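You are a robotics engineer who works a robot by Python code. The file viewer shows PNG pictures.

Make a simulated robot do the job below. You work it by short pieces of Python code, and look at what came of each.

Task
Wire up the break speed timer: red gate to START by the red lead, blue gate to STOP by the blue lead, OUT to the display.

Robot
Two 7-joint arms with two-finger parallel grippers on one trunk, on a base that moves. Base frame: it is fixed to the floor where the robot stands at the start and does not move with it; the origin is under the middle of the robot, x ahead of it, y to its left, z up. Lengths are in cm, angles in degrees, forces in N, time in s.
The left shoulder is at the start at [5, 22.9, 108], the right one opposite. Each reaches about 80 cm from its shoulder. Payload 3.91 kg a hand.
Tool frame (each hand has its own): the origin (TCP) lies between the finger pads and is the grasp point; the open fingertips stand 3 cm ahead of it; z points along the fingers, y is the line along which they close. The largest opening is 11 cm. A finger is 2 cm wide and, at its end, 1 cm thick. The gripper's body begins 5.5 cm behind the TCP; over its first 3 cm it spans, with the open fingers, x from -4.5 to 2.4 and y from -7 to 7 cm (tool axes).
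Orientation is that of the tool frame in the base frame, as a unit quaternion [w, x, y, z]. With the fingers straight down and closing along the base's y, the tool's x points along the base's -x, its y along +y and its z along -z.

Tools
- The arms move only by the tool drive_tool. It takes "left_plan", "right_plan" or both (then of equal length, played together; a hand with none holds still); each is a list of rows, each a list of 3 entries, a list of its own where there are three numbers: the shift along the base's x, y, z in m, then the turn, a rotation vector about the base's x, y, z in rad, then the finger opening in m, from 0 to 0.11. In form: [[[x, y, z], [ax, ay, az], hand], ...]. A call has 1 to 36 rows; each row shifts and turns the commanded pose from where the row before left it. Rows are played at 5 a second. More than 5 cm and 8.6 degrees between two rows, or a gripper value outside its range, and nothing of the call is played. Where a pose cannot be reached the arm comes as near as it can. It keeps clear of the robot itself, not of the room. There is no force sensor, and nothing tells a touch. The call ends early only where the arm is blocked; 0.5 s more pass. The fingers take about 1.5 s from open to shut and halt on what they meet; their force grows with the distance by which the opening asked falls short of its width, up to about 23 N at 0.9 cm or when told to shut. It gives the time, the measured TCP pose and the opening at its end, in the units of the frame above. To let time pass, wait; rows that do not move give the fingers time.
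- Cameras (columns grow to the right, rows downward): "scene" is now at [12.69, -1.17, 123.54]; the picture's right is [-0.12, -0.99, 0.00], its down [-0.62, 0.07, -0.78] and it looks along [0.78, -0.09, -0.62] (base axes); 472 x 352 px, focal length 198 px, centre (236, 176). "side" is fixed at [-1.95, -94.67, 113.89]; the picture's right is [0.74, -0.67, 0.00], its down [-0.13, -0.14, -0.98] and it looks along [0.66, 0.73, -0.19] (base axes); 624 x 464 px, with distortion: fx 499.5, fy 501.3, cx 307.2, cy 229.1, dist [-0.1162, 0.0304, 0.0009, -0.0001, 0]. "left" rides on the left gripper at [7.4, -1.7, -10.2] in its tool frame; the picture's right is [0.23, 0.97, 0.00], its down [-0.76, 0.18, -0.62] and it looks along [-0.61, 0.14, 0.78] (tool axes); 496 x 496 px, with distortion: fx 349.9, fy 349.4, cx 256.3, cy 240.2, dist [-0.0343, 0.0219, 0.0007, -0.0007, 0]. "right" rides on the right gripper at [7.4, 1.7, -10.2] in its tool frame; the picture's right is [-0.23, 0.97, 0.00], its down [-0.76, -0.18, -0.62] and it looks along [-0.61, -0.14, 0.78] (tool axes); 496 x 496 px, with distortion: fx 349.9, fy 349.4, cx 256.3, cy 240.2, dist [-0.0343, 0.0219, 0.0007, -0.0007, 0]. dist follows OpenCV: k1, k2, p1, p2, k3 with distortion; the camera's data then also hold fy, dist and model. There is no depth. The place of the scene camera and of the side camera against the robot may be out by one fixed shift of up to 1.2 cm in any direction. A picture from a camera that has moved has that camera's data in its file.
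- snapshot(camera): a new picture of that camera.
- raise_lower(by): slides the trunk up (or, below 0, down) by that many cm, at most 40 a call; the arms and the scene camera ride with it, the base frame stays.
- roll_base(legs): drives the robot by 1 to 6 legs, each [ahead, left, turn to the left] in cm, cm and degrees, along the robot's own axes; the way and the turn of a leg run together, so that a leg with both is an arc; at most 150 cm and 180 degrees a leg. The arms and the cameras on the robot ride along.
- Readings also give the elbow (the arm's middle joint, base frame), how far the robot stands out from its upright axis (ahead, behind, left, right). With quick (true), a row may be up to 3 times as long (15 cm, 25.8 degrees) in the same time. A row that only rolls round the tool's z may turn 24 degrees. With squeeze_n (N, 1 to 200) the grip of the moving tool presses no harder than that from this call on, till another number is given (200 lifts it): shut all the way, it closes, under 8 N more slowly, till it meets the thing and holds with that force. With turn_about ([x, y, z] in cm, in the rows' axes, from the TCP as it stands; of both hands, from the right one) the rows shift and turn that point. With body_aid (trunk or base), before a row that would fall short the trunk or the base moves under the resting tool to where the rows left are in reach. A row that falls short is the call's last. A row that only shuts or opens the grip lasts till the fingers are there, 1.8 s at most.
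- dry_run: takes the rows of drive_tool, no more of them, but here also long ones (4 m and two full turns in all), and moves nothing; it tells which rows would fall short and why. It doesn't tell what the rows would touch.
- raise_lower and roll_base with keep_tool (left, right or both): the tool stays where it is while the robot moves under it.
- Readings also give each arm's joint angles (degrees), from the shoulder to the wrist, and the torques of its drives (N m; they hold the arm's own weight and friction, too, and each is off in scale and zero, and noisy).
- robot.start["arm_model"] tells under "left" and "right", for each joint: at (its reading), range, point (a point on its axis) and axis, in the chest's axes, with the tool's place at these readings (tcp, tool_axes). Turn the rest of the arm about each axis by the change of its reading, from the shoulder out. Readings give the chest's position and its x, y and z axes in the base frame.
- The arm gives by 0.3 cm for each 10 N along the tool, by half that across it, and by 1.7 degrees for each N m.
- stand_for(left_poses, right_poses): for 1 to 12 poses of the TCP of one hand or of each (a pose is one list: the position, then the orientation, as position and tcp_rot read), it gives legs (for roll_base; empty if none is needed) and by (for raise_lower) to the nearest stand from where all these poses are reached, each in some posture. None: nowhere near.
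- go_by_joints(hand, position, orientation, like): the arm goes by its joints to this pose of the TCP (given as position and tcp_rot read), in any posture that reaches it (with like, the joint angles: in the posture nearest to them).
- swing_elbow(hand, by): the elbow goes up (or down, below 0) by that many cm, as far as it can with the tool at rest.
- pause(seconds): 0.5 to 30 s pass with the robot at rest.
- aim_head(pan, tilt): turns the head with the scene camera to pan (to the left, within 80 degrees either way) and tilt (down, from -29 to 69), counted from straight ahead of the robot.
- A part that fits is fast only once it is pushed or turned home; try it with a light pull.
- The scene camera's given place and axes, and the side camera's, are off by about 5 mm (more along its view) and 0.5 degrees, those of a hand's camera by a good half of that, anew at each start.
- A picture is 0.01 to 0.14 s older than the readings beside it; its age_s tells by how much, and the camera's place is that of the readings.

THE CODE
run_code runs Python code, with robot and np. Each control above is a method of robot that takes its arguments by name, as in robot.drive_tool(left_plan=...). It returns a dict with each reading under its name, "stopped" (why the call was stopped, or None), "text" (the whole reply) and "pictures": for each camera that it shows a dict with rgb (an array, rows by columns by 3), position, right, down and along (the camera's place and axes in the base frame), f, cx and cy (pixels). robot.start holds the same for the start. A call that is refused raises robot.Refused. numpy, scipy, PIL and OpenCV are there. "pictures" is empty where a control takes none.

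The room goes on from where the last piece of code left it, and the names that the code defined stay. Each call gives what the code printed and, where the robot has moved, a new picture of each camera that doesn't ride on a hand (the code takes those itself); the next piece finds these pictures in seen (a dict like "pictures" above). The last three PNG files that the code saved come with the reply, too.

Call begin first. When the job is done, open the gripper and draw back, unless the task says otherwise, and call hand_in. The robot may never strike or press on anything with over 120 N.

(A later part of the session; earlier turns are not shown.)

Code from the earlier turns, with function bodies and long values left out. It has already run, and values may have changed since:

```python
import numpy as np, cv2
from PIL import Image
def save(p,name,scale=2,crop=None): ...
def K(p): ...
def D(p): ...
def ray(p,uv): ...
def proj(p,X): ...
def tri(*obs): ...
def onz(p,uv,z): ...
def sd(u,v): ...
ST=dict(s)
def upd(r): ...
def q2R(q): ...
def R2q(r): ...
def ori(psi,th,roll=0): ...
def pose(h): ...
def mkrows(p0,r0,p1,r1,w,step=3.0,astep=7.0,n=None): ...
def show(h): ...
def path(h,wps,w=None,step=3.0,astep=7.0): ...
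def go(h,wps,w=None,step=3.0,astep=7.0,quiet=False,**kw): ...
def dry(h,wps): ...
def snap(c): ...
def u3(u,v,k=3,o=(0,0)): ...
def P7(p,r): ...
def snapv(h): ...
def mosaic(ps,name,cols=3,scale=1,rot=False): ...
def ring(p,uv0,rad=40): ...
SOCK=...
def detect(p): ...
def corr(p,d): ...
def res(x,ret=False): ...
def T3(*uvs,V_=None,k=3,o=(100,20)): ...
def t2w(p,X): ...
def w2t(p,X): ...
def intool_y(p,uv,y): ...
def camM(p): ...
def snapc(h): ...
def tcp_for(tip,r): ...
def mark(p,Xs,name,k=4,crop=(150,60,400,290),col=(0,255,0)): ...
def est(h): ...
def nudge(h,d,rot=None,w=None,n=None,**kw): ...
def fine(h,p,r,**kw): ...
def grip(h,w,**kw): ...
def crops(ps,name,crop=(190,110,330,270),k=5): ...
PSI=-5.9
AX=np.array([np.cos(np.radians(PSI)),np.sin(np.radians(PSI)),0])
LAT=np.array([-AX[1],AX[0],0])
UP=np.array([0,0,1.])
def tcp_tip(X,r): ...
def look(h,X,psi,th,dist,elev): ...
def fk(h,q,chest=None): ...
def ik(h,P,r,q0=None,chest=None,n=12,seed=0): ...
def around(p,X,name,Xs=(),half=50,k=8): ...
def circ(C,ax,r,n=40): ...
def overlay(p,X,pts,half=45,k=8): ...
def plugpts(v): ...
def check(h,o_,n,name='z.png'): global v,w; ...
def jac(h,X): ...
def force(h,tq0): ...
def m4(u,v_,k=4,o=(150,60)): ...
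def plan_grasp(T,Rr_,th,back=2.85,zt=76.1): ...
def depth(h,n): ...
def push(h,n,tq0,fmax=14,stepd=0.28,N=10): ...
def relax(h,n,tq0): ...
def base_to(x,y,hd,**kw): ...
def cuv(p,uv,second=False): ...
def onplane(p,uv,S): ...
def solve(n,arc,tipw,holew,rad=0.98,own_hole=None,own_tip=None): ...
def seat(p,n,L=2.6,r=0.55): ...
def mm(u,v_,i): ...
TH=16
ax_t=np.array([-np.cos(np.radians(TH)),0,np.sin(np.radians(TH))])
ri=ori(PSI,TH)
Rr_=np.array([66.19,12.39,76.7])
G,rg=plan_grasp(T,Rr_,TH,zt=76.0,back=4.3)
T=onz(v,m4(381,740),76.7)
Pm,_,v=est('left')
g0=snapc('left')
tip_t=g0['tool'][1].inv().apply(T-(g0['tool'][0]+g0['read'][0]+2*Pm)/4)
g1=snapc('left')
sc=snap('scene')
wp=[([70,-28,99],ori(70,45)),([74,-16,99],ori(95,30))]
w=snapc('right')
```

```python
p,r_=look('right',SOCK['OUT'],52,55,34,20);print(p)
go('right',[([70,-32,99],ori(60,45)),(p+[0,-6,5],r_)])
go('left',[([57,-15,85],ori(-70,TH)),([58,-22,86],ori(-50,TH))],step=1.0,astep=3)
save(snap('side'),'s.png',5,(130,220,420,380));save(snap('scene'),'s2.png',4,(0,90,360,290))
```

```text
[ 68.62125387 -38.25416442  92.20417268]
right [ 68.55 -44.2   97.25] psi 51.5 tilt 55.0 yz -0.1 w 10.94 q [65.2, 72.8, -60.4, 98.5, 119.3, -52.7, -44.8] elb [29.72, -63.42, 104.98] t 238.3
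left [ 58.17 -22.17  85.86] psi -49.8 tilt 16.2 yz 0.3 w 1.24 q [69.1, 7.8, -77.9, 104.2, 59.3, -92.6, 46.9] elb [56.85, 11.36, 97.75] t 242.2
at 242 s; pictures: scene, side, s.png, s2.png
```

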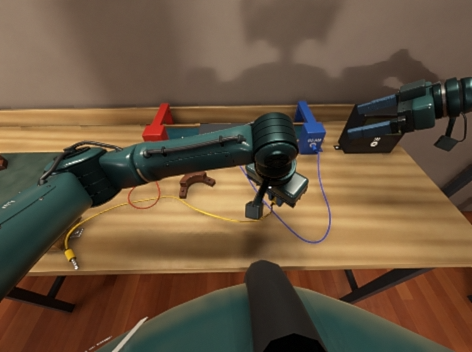

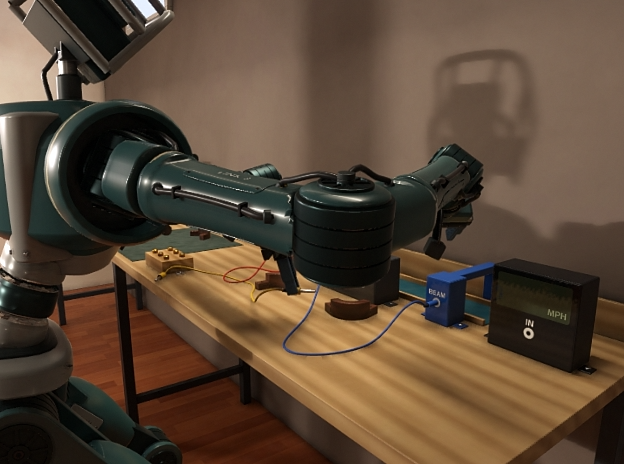

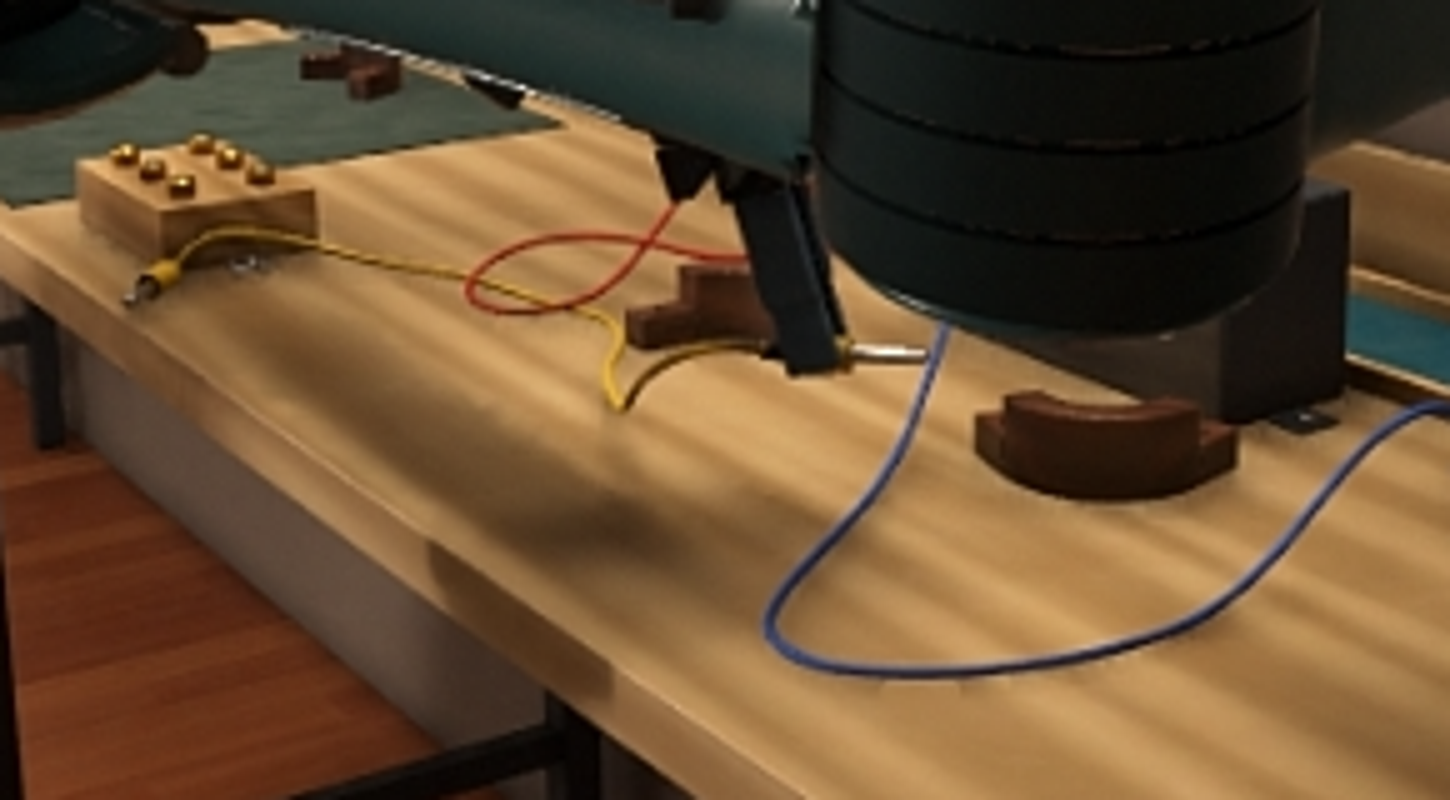

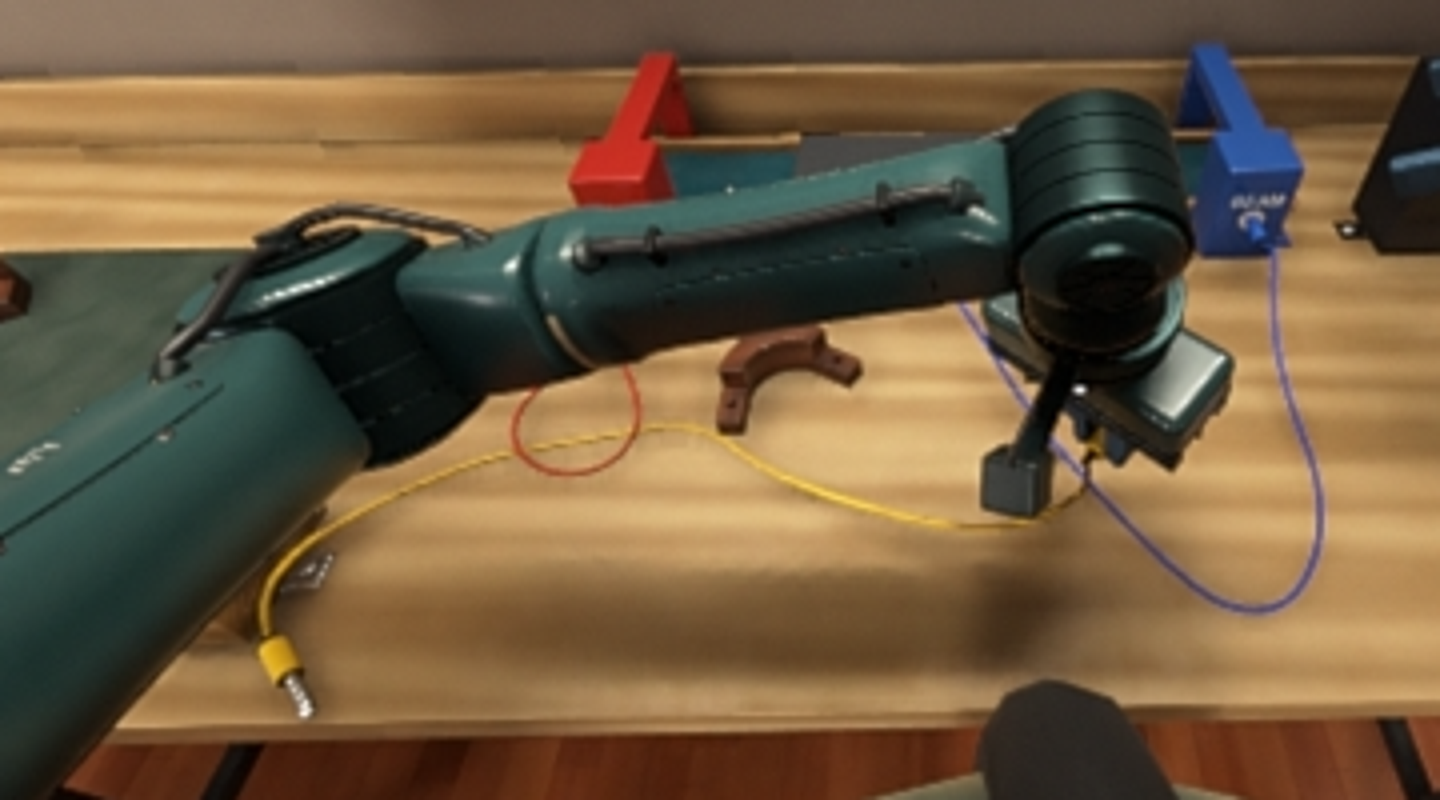

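```python
ims=[snap('side')['rgb'][235:315,135:295]]
for p_,ps in [([62,-25,87],-42),([66,-27,88],-32),([69,-26,88],-20)]:
    go('left',[(p_,ori(ps,TH))],step=0.8,astep=3);ims.append(snap('side')['rgb'][235:315,135:295])
mosaic(ims,'m.png',2,5);save(snap('scene'),'s2.png',4,(0,90,360,290))
```

```text
left [ 61.85 -25.01  86.95] psi -42.0 tilt 16.2 yz -0.1 w 1.24 q [72.1, 2.1, -76.8, 92.0, 59.9, -92.0, 48.6] elb [57.14, 8.13, 99.11] t 244.1
left [ 66.08 -26.91  87.97] psi -31.9 tilt 15.7 yz -0.2 w 1.24 q [74.4, -3.6, -74.9, 78.6, 58.9, -92.3, 51.1] elb [57.33, 5.15, 100.72] t 245.8
left [ 68.95 -25.98  88.06] psi -20.0 tilt 15.9 yz -0.1 w 1.24 q [75.0, -4.6, -73.8, 73.0, 56.5, -93.2, 57.9] elb [56.76, 4.47, 101.07] t 247.2
at 247 s; pictures: scene, side, m.png, s2.png
```

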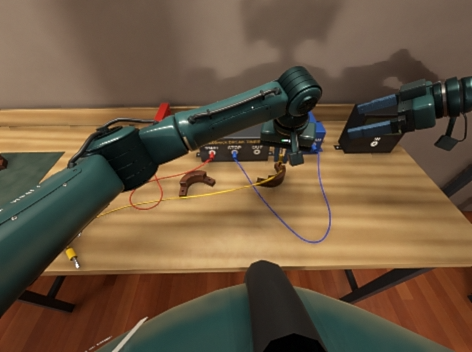

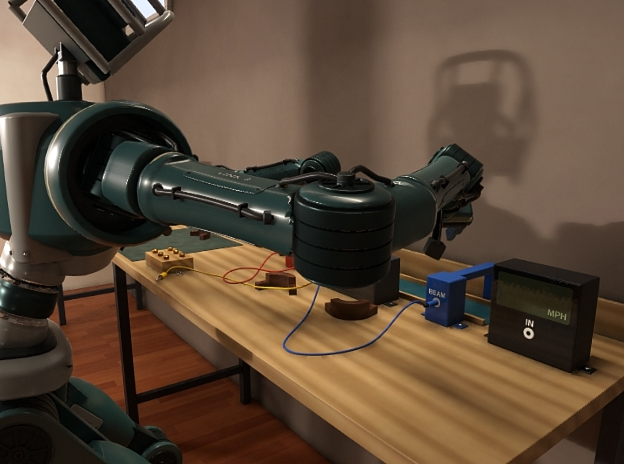

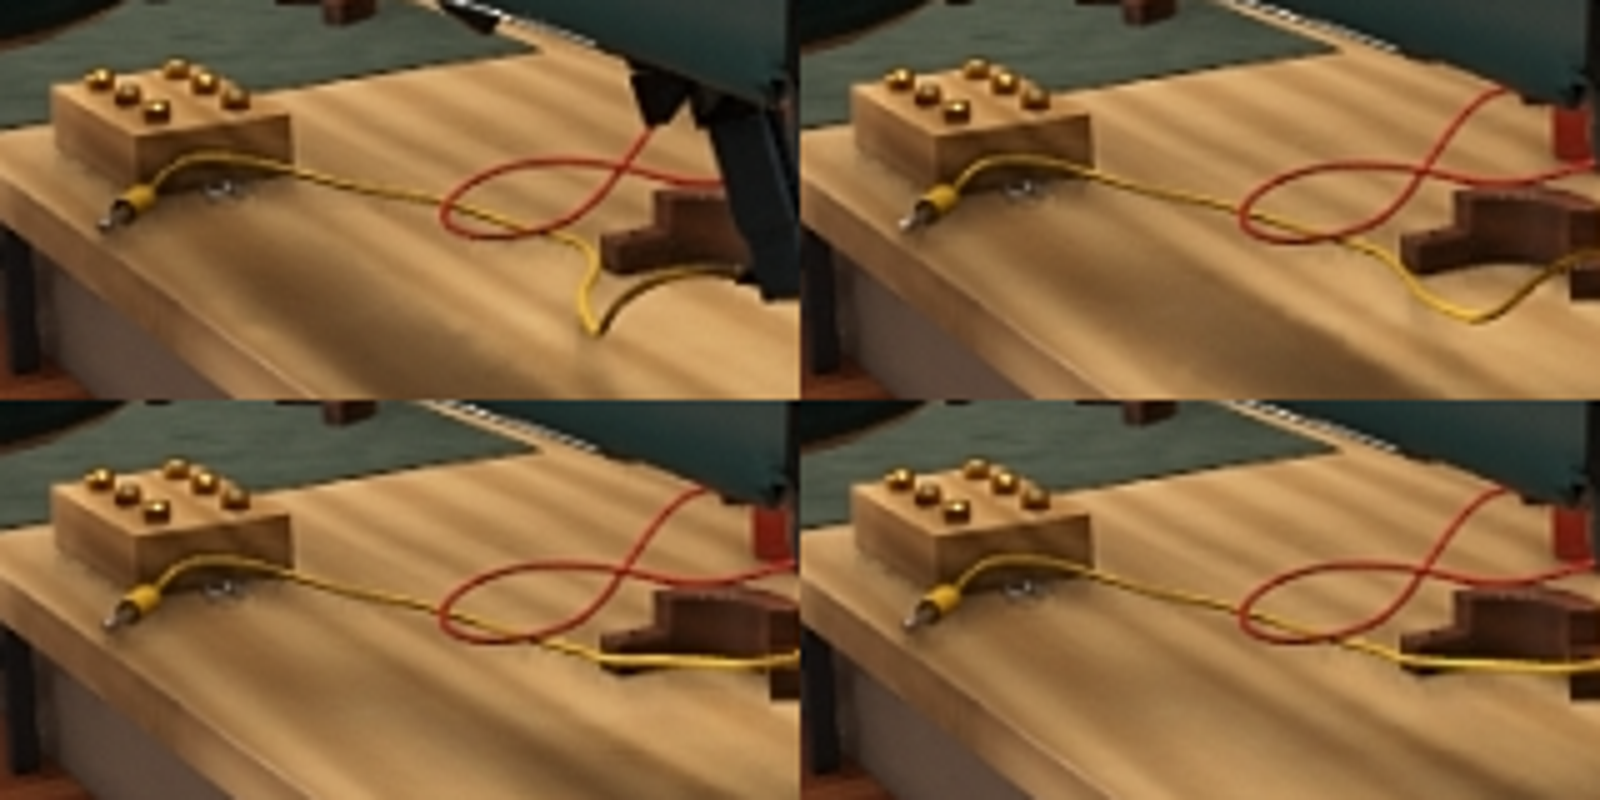

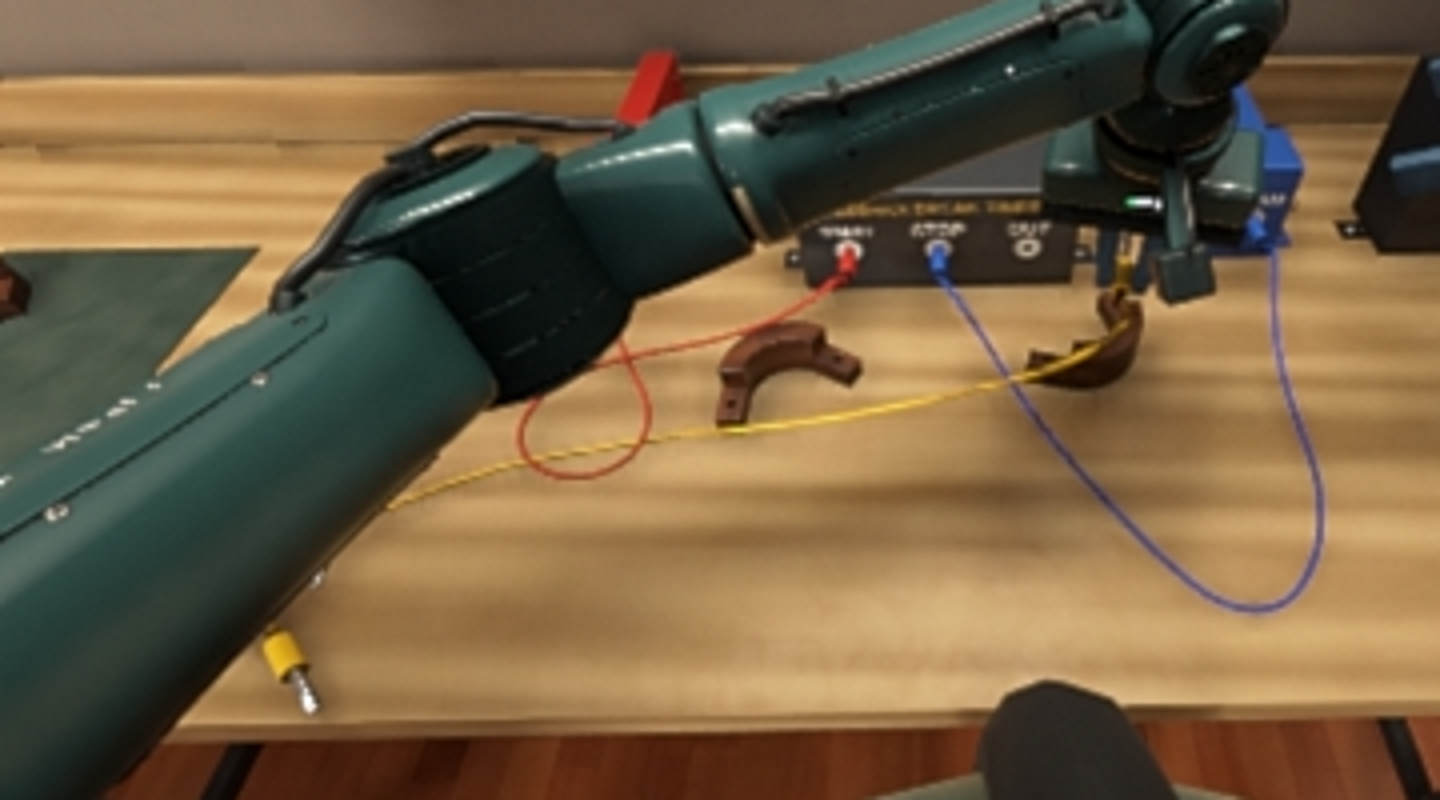

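```python
ims=[snap('side')['rgb'][235:315,135:295]]
for p_,ps in [([67,-29,88],-25),([66,-31.5,88],-28),([65,-33.5,88],-30)]:
    go('left',[(p_,ori(ps,TH))],step=0.6,astep=3);ims.append(snap('side')['rgb'][235:315,135:295])
mosaic(ims,'m.png',2,5);save(snap('scene'),'s2.png',4,(0,90,360,290))
```

```text
left [ 67.13 -28.97  87.88] psi -25.0 tilt 16.0 yz 0.0 w 1.24 q [75.0, -9.1, -74.6, 70.5, 56.3, -92.3, 55.3] elb [56.32, 2.11, 100.98] t 248.7
left [ 65.95 -31.7   88.02] psi -28.3 tilt 16.3 yz 0.3 w 1.24 q [76.3, -13.2, -76.1, 66.8, 57.4, -90.5, 53.5] elb [55.83, 0.04, 101.48] t 250.3
left [ 65.02 -33.36  88.07] psi -29.8 tilt 16.0 yz 0.3 w 1.24 q [76.5, -16.7, -76.1, 63.2, 57.4, -90.1, 52.2] elb [54.71, -1.84, 101.98] t 251.5
at 252 s; pictures: scene, side, m.png, s2.png
```

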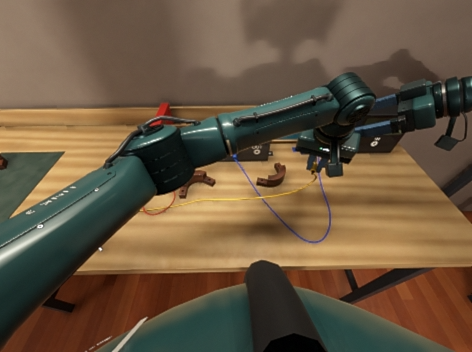

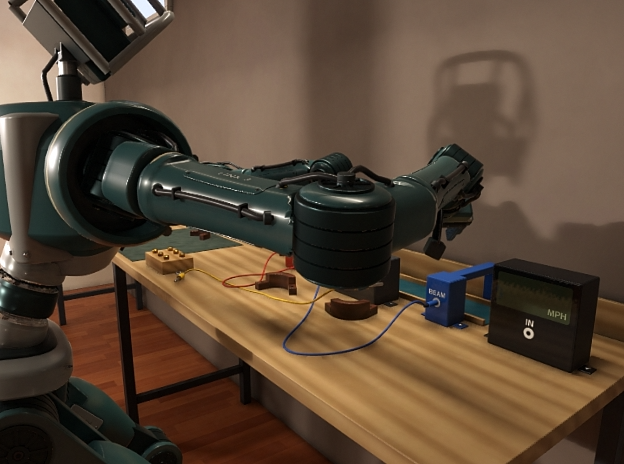

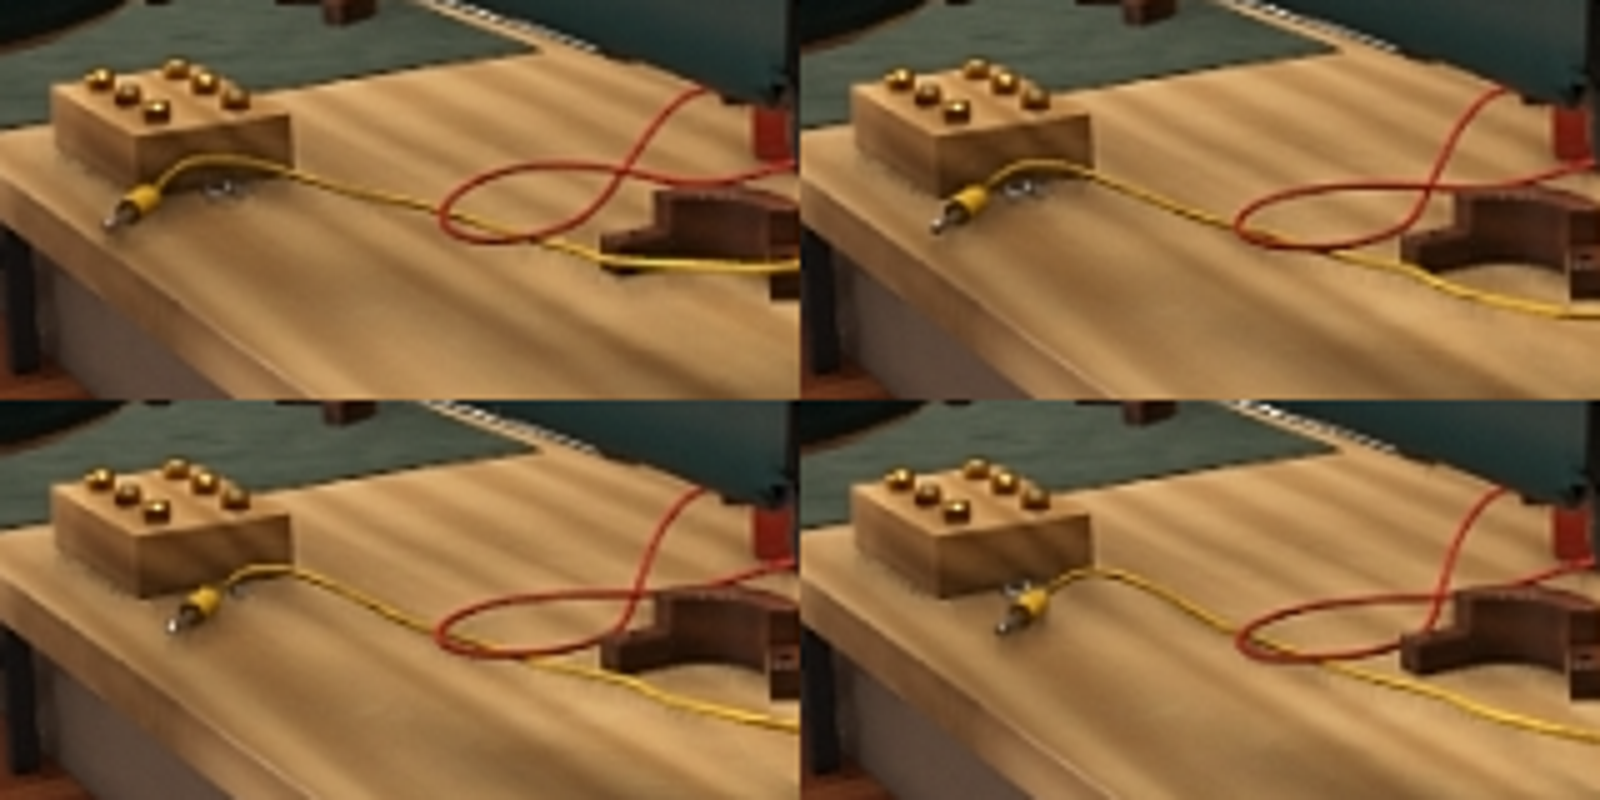

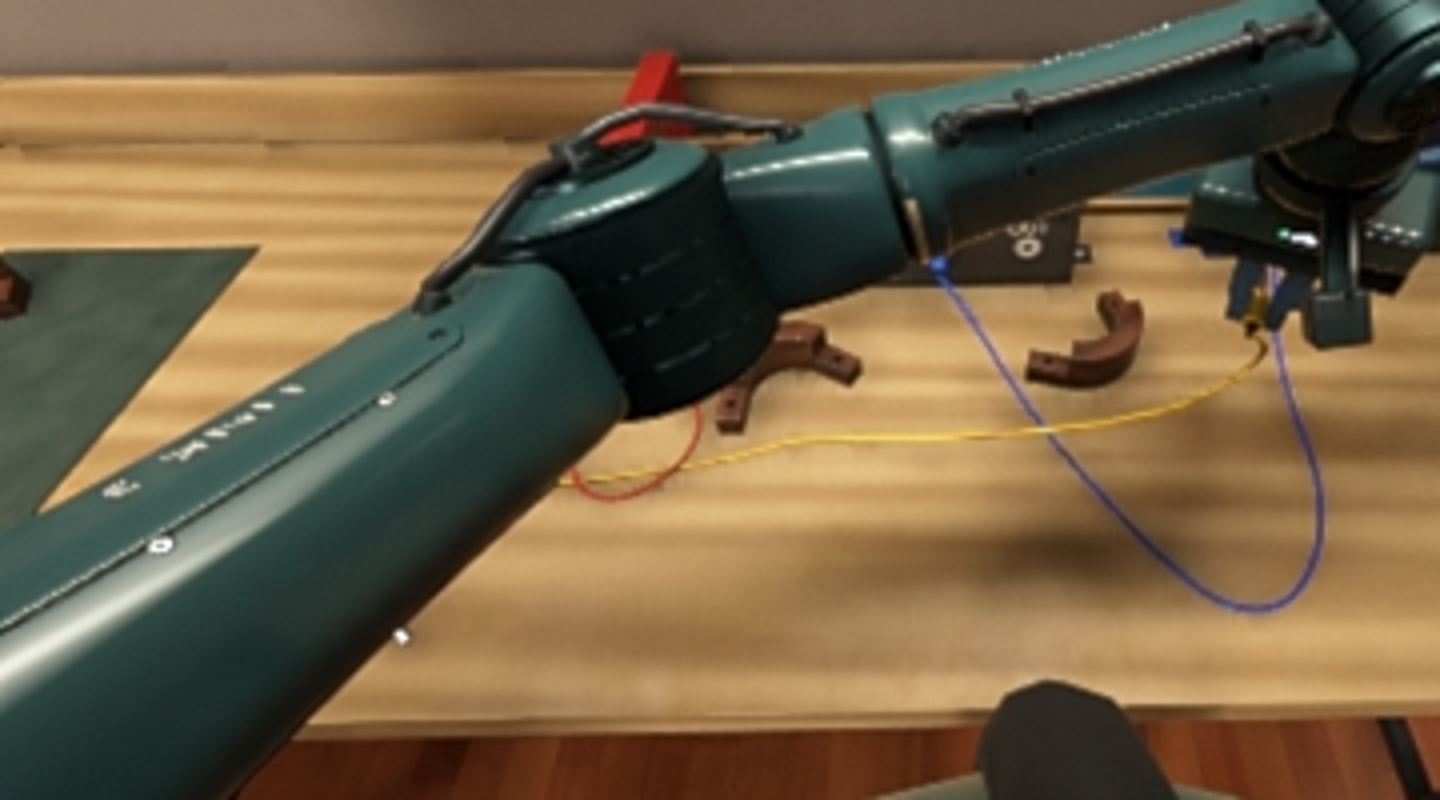

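```python
tip_t=tip_t-0.15*ax_t
pre=tcp_tip(SOCK['OUT']-1.5*AX,ri);print(pre)
wp=[([69,-26,88],ori(-15,TH)),(pre+[0,0,3],ri),(pre,ri)]
dry('left',wp);go('left',wp,step=1.0,astep=3)
p,r_=look('right',SOCK['OUT'],52,55,34,20)
go('right',[(p,r_)])
fine('left',tcp_tip(SOCK['OUT']-0.6*AX,ri),ri)
check('left','right','OUT');save(w,'w.png')
```

```text
[ 72.58242214 -21.43233609  83.05224785]
every row is in reach
left [ 72.43 -21.33  82.85] psi -5.9 tilt 15.9 yz -0.5 w 1.24 q [70.1, 0.6, -75.0, 71.4, 51.9, -90.1, 66.5] elb [56.73, 7.43, 98.53] t 255.8
right [ 68.6  -38.45  92.29] psi 51.9 tilt 55.0 yz -0.2 w 10.94 q [61.1, 68.4, -64.2, 104.2, 110.1, -43.1, -38.2] elb [31.27, -62.52, 102.52] t 256.9
at [ 73.66 -21.35  83.04] err [ 0.18  0.18 -0.01] [-0.1  0.1 -0. ] tq [17.35, -0.97, 5.27, 3.09, -0.26, 0.11, 0.08]
tip-sock (ax,lat,up) cam [-0.46  0.2  -0.05] read [-0.42  0.18  0.02] axis [-0.  -0.1] w 1.24 tq [17.35, -0.97, 5.27, 3.09, -0.26, 0.11, 0.08]
at 258 s; pictures: scene, side, z.png, w.png
```

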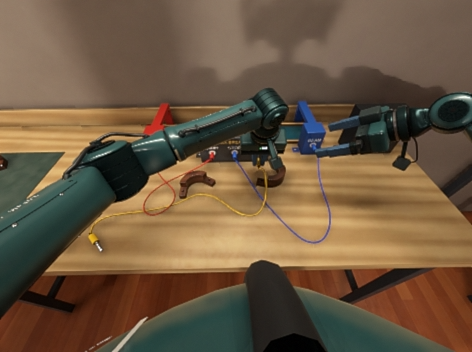

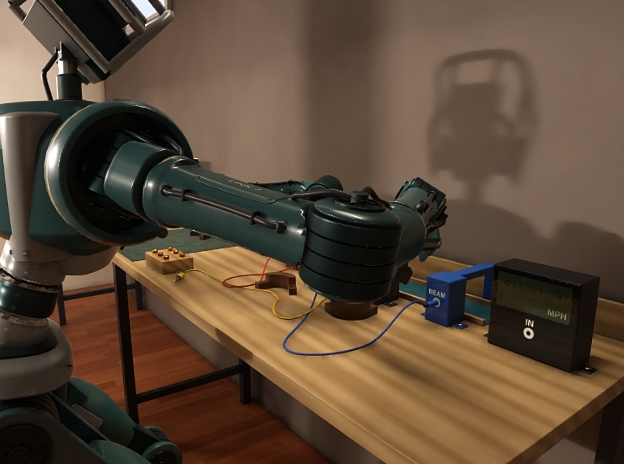

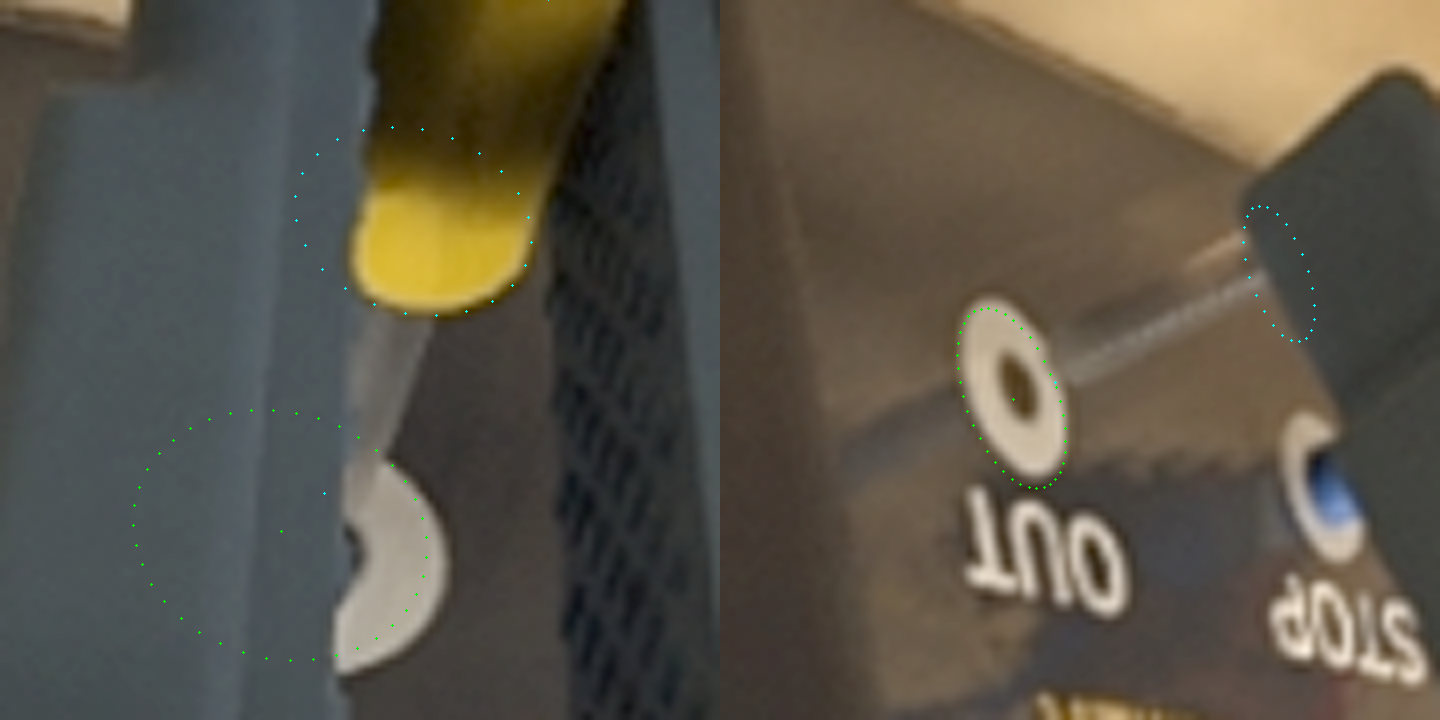

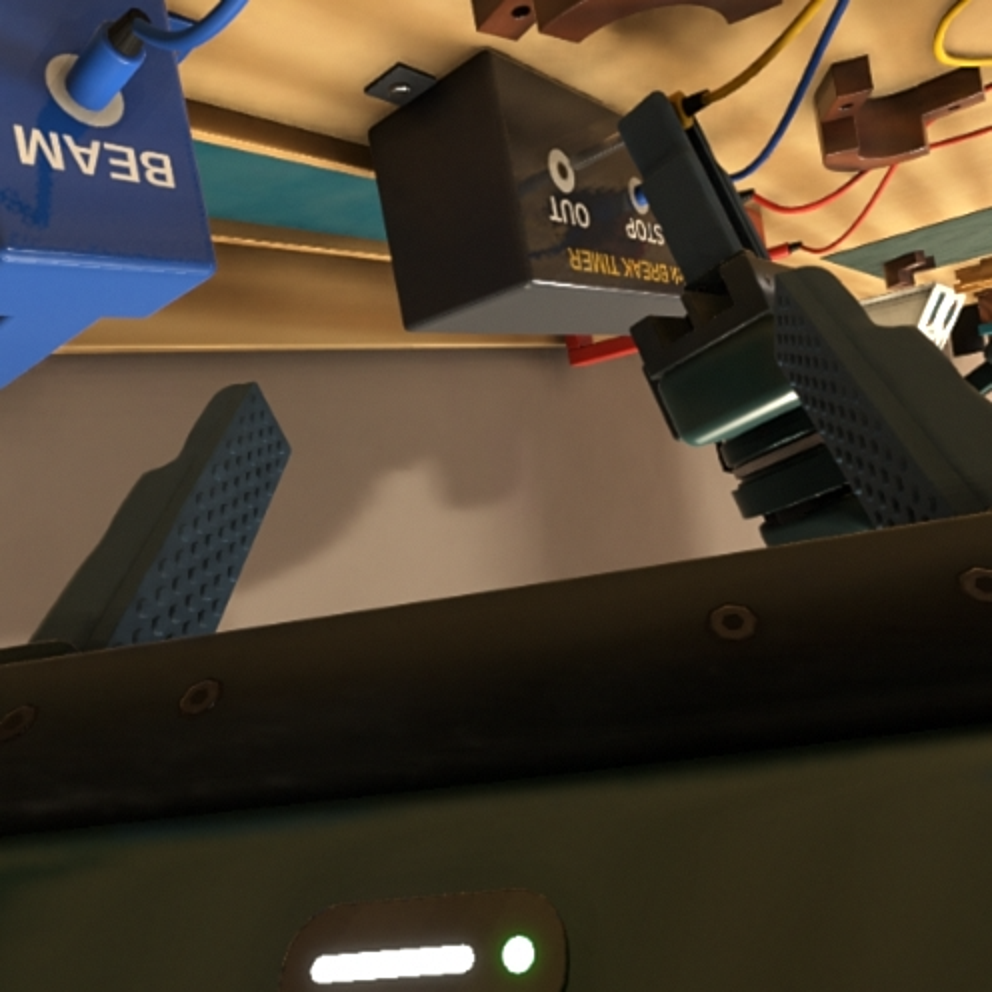

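```python
d=solve('OUT',[(385,461),(430,502),(449,565),(420,635),(340,675)],(1057,362),(1015,387),rad=1.0)
nudge('left',0.2*AX-d[1]*LAT-d[2]*UP,n=1)
tq0=np.array(ST['left_joint torques'])
check('left','right','OUT','z0.png')
for i in range(4):
    nudge('left',0.28*AX,n=2);F=force('left',tq0);print(depth('left','OUT'),'F',F)
    if F[0]>4: break
check('left','right','OUT')
```

```text
arc [0.15 0.11] [-0.02  0.01  0.01 -0.01 -0.01]
tip-hole ax,lat,up [-0.58  0.03 -0.07] res [-0.   0.1  0.  -0.1]
tip-sock (ax,lat,up) cam [-0.33 -0.17  0.06] read [-0.32 -0.07 -0.  ] axis [ 0.1 -0. ] w 1.24 tq [18.11, -1.5, 5.26, 2.69, -0.15, 0.1, 0.0]
[ 0.04  0.09 -0.03] F [-0.  -0.1  0.3]
[0.16 0.08 0.01] F [0.1 0.  0.4]
[0.54 0.06 0.04] F [-0.1 -0.2  0.5]
[0.78 0.1  0.  ] F [ 0.7 -1.7 -0.2]
tip-sock (ax,lat,up) cam [ 0.72  0.11 -0.01] read [0.85 0.09 0.02] axis [ 0.3 -0.1] w 1.24 tq [18.53, -2.22, 5.16, 3.04, -0.08, 0.5, -0.07]
at 261 s; pictures: scene, side, z0.png, z.png
```

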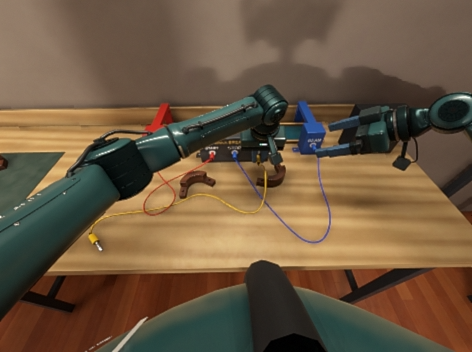

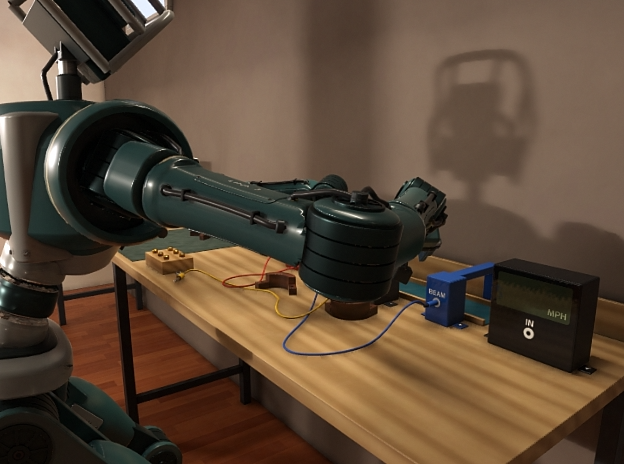

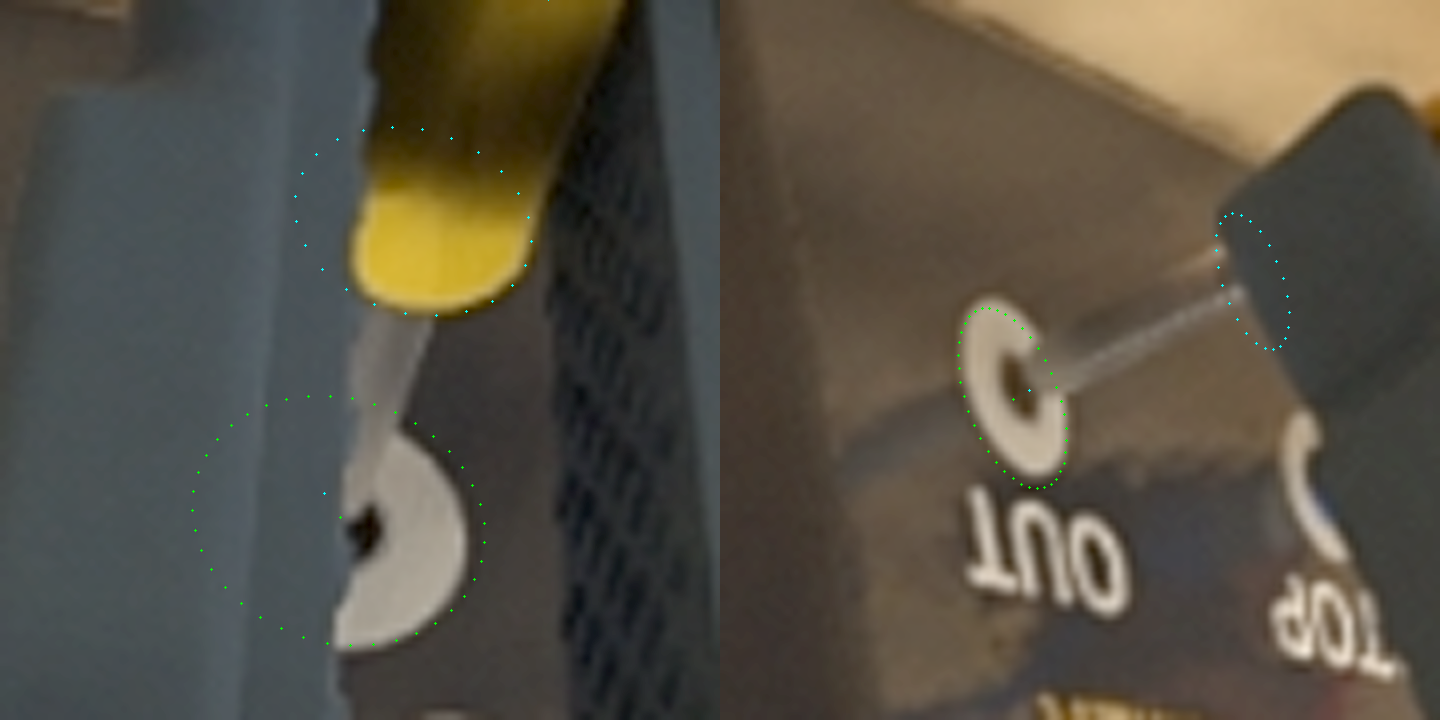

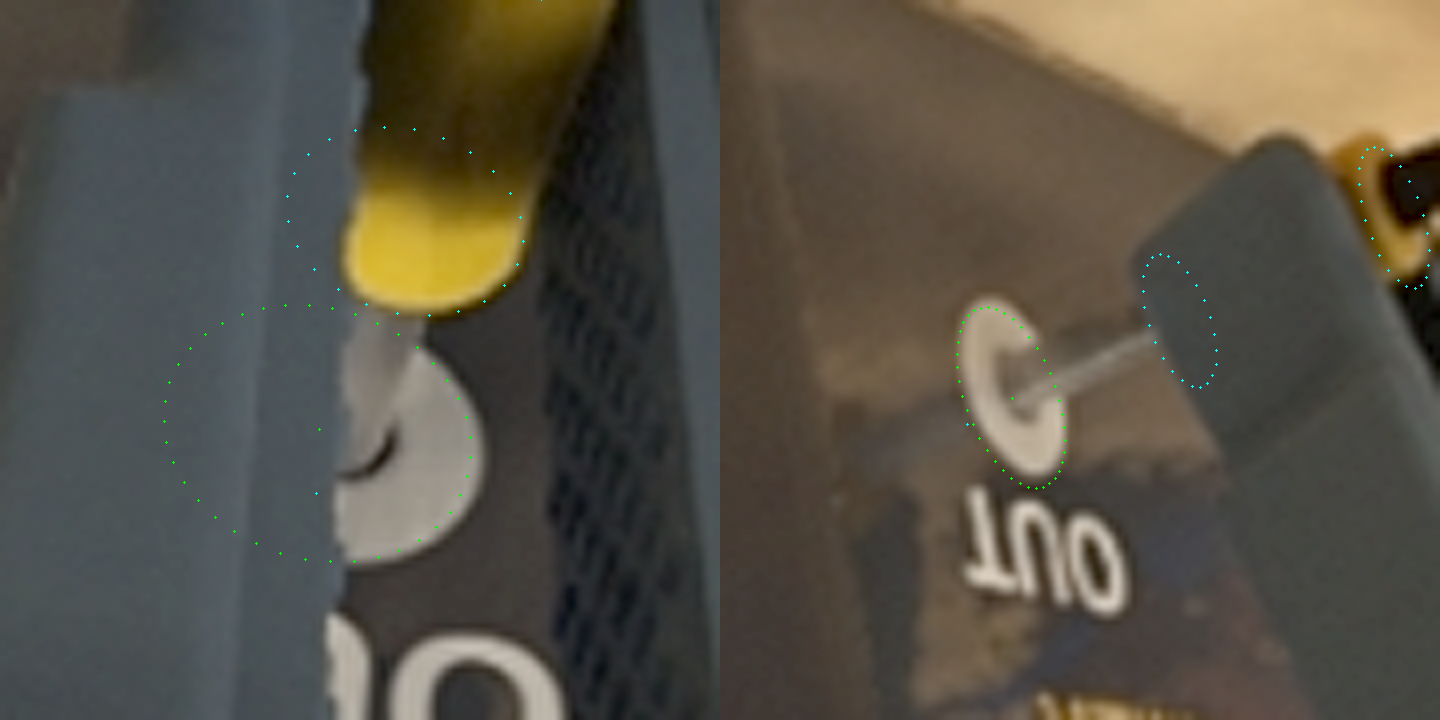

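```python
def push2(h,n,tq0,fmax=15,stepd=0.28,N=14):
    F=force(h,tq0)
    for i in range(N):
        side=np.zeros(3)
        if abs(F[1])>1.5: side-=np.sign(F[1])*0.03*LAT
        if abs(F[2])>2.5: side-=np.sign(F[2])*0.04*UP
        nudge(h,stepd*AX+side,n=2);F=force(h,tq0);print(depth(h,n),'F',F)
        if F[0]>fmax: break
push2('left','OUT',tq0)
check('left','right','OUT')
```

```text
[ 0.97  0.07 -0.08] F [ 0.8 -0.9  0.1]
[1.21 0.1  0.07] F [ 2.8 -1.   0.8]
[1.58 0.08 0.07] F [ 2.2 -1.1  1.1]
[ 1.7   0.09 -0.02] F [ 3.2 -1.1  1. ]
[ 1.93  0.08 -0.  ] F [ 5.9 -1.6  0. ]
[ 2.05  0.06 -0.01] F [ 8.9 -2.1  0.5]
[ 2.29  0.12 -0.02] F [ 7.3 -1.5 -0.3]
[2.64 0.07 0.05] F [ 7.4 -0.8  0.1]
[ 2.88  0.18 -0.01] F [ 7.1 -1.1  0.3]
[ 3.02 -0.04  0.02] F [11.1 -1.5  0.6]
[ 2.96 -0.03  0.02] F [14.4 -2.3  1.1]
[ 3.06  0.08 -0.01] F [19.  -3.2  1.6]
tip-sock (ax,lat,up) cam [3.01 0.11 0.04] read [ 3.1   0.05 -0.05] axis [-0.1 -1.8] w 1.29 tq [26.3, 1.16, 5.85, 0.36, -3.07, 3.11, -0.16]
at 269 s; pictures: scene, side, z.png
```

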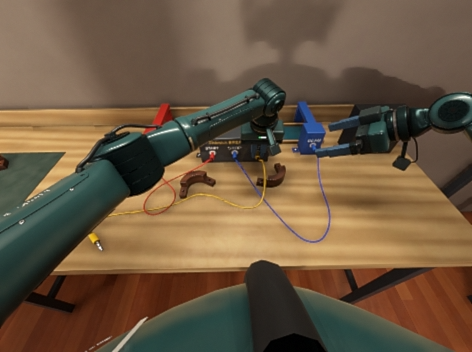

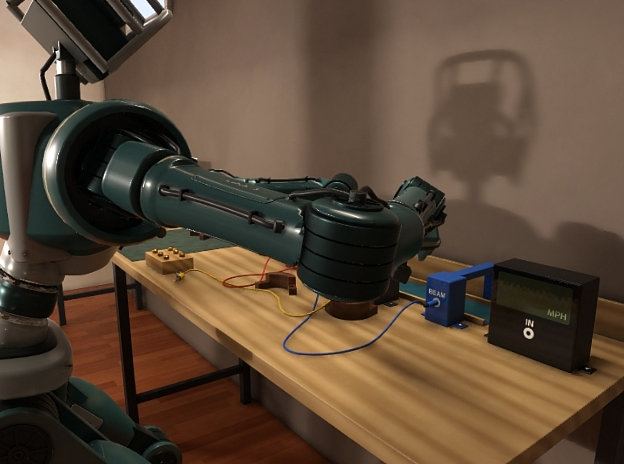

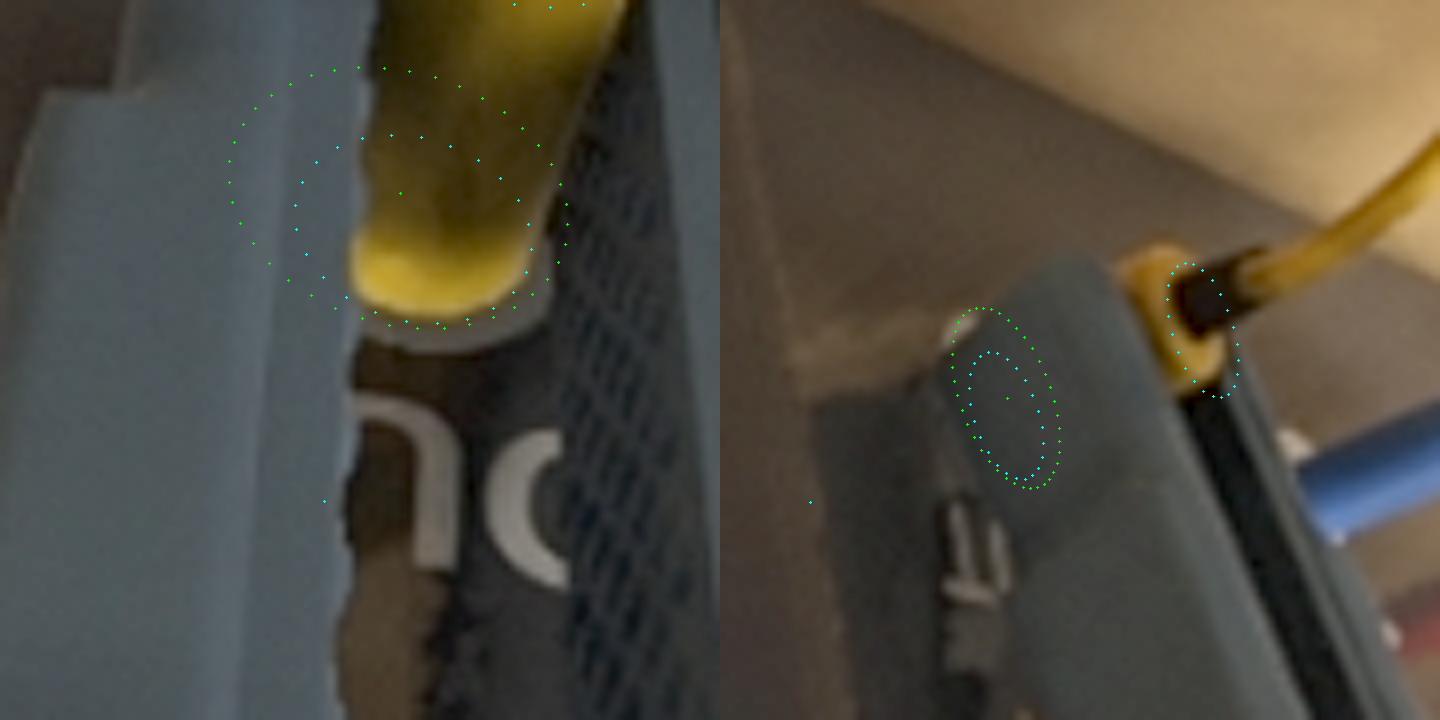

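```python
relax('left','OUT',tq0)
grip('left',0.036)
nudge('left',-0.8*AX+7*UP,n=7)
w=snapc('right');v=snapc('left')
Image.fromarray(np.hstack([seat(v,'OUT',r=0.7),seat(w,'OUT',r=0.7)])).save('z.png')
sc=snap('scene');save(sc,'s.png',3)
go('right',[([66,-45,99],ori(35,45))])
go('left',[([70,-12,94],ori(-25,20)),([64,10,92],ori(-95,22)),([61,22,88],ori(-140,22))],w=0.06)
v=snapc('left');save(v,'v.png',3,(100,20,420,300));V=[v]
```

```text
relax [3.05 0.11 0.  ] F [11.7 -1.6 -0.1]
relax [ 3.08  0.11 -0.02] F [ 5.1 -0.3 -0.7]
relax [3.   0.09 0.02] F [-0.4  1.5  0.8]
width 3.58
right [ 65.96 -45.17  98.92] psi 35.3 tilt 44.9 yz 0.1 w 10.94 q [71.5, 77.7, -61.6, 111.1, 97.9, -56.6, -10.9] elb [27.74, -63.92, 106.74] t 274.4
left [60.94 21.91 88.1 ] psi -139.9 tilt 21.8 yz 0.3 w 5.98 q [55.3, 75.1, -54.3, 103.2, 103.3, -99.8, -106.0] elb [39.86, 40.75, 103.89] t 279.5
at 279 s; pictures: scene, side, z.png, s.png, v.png
```

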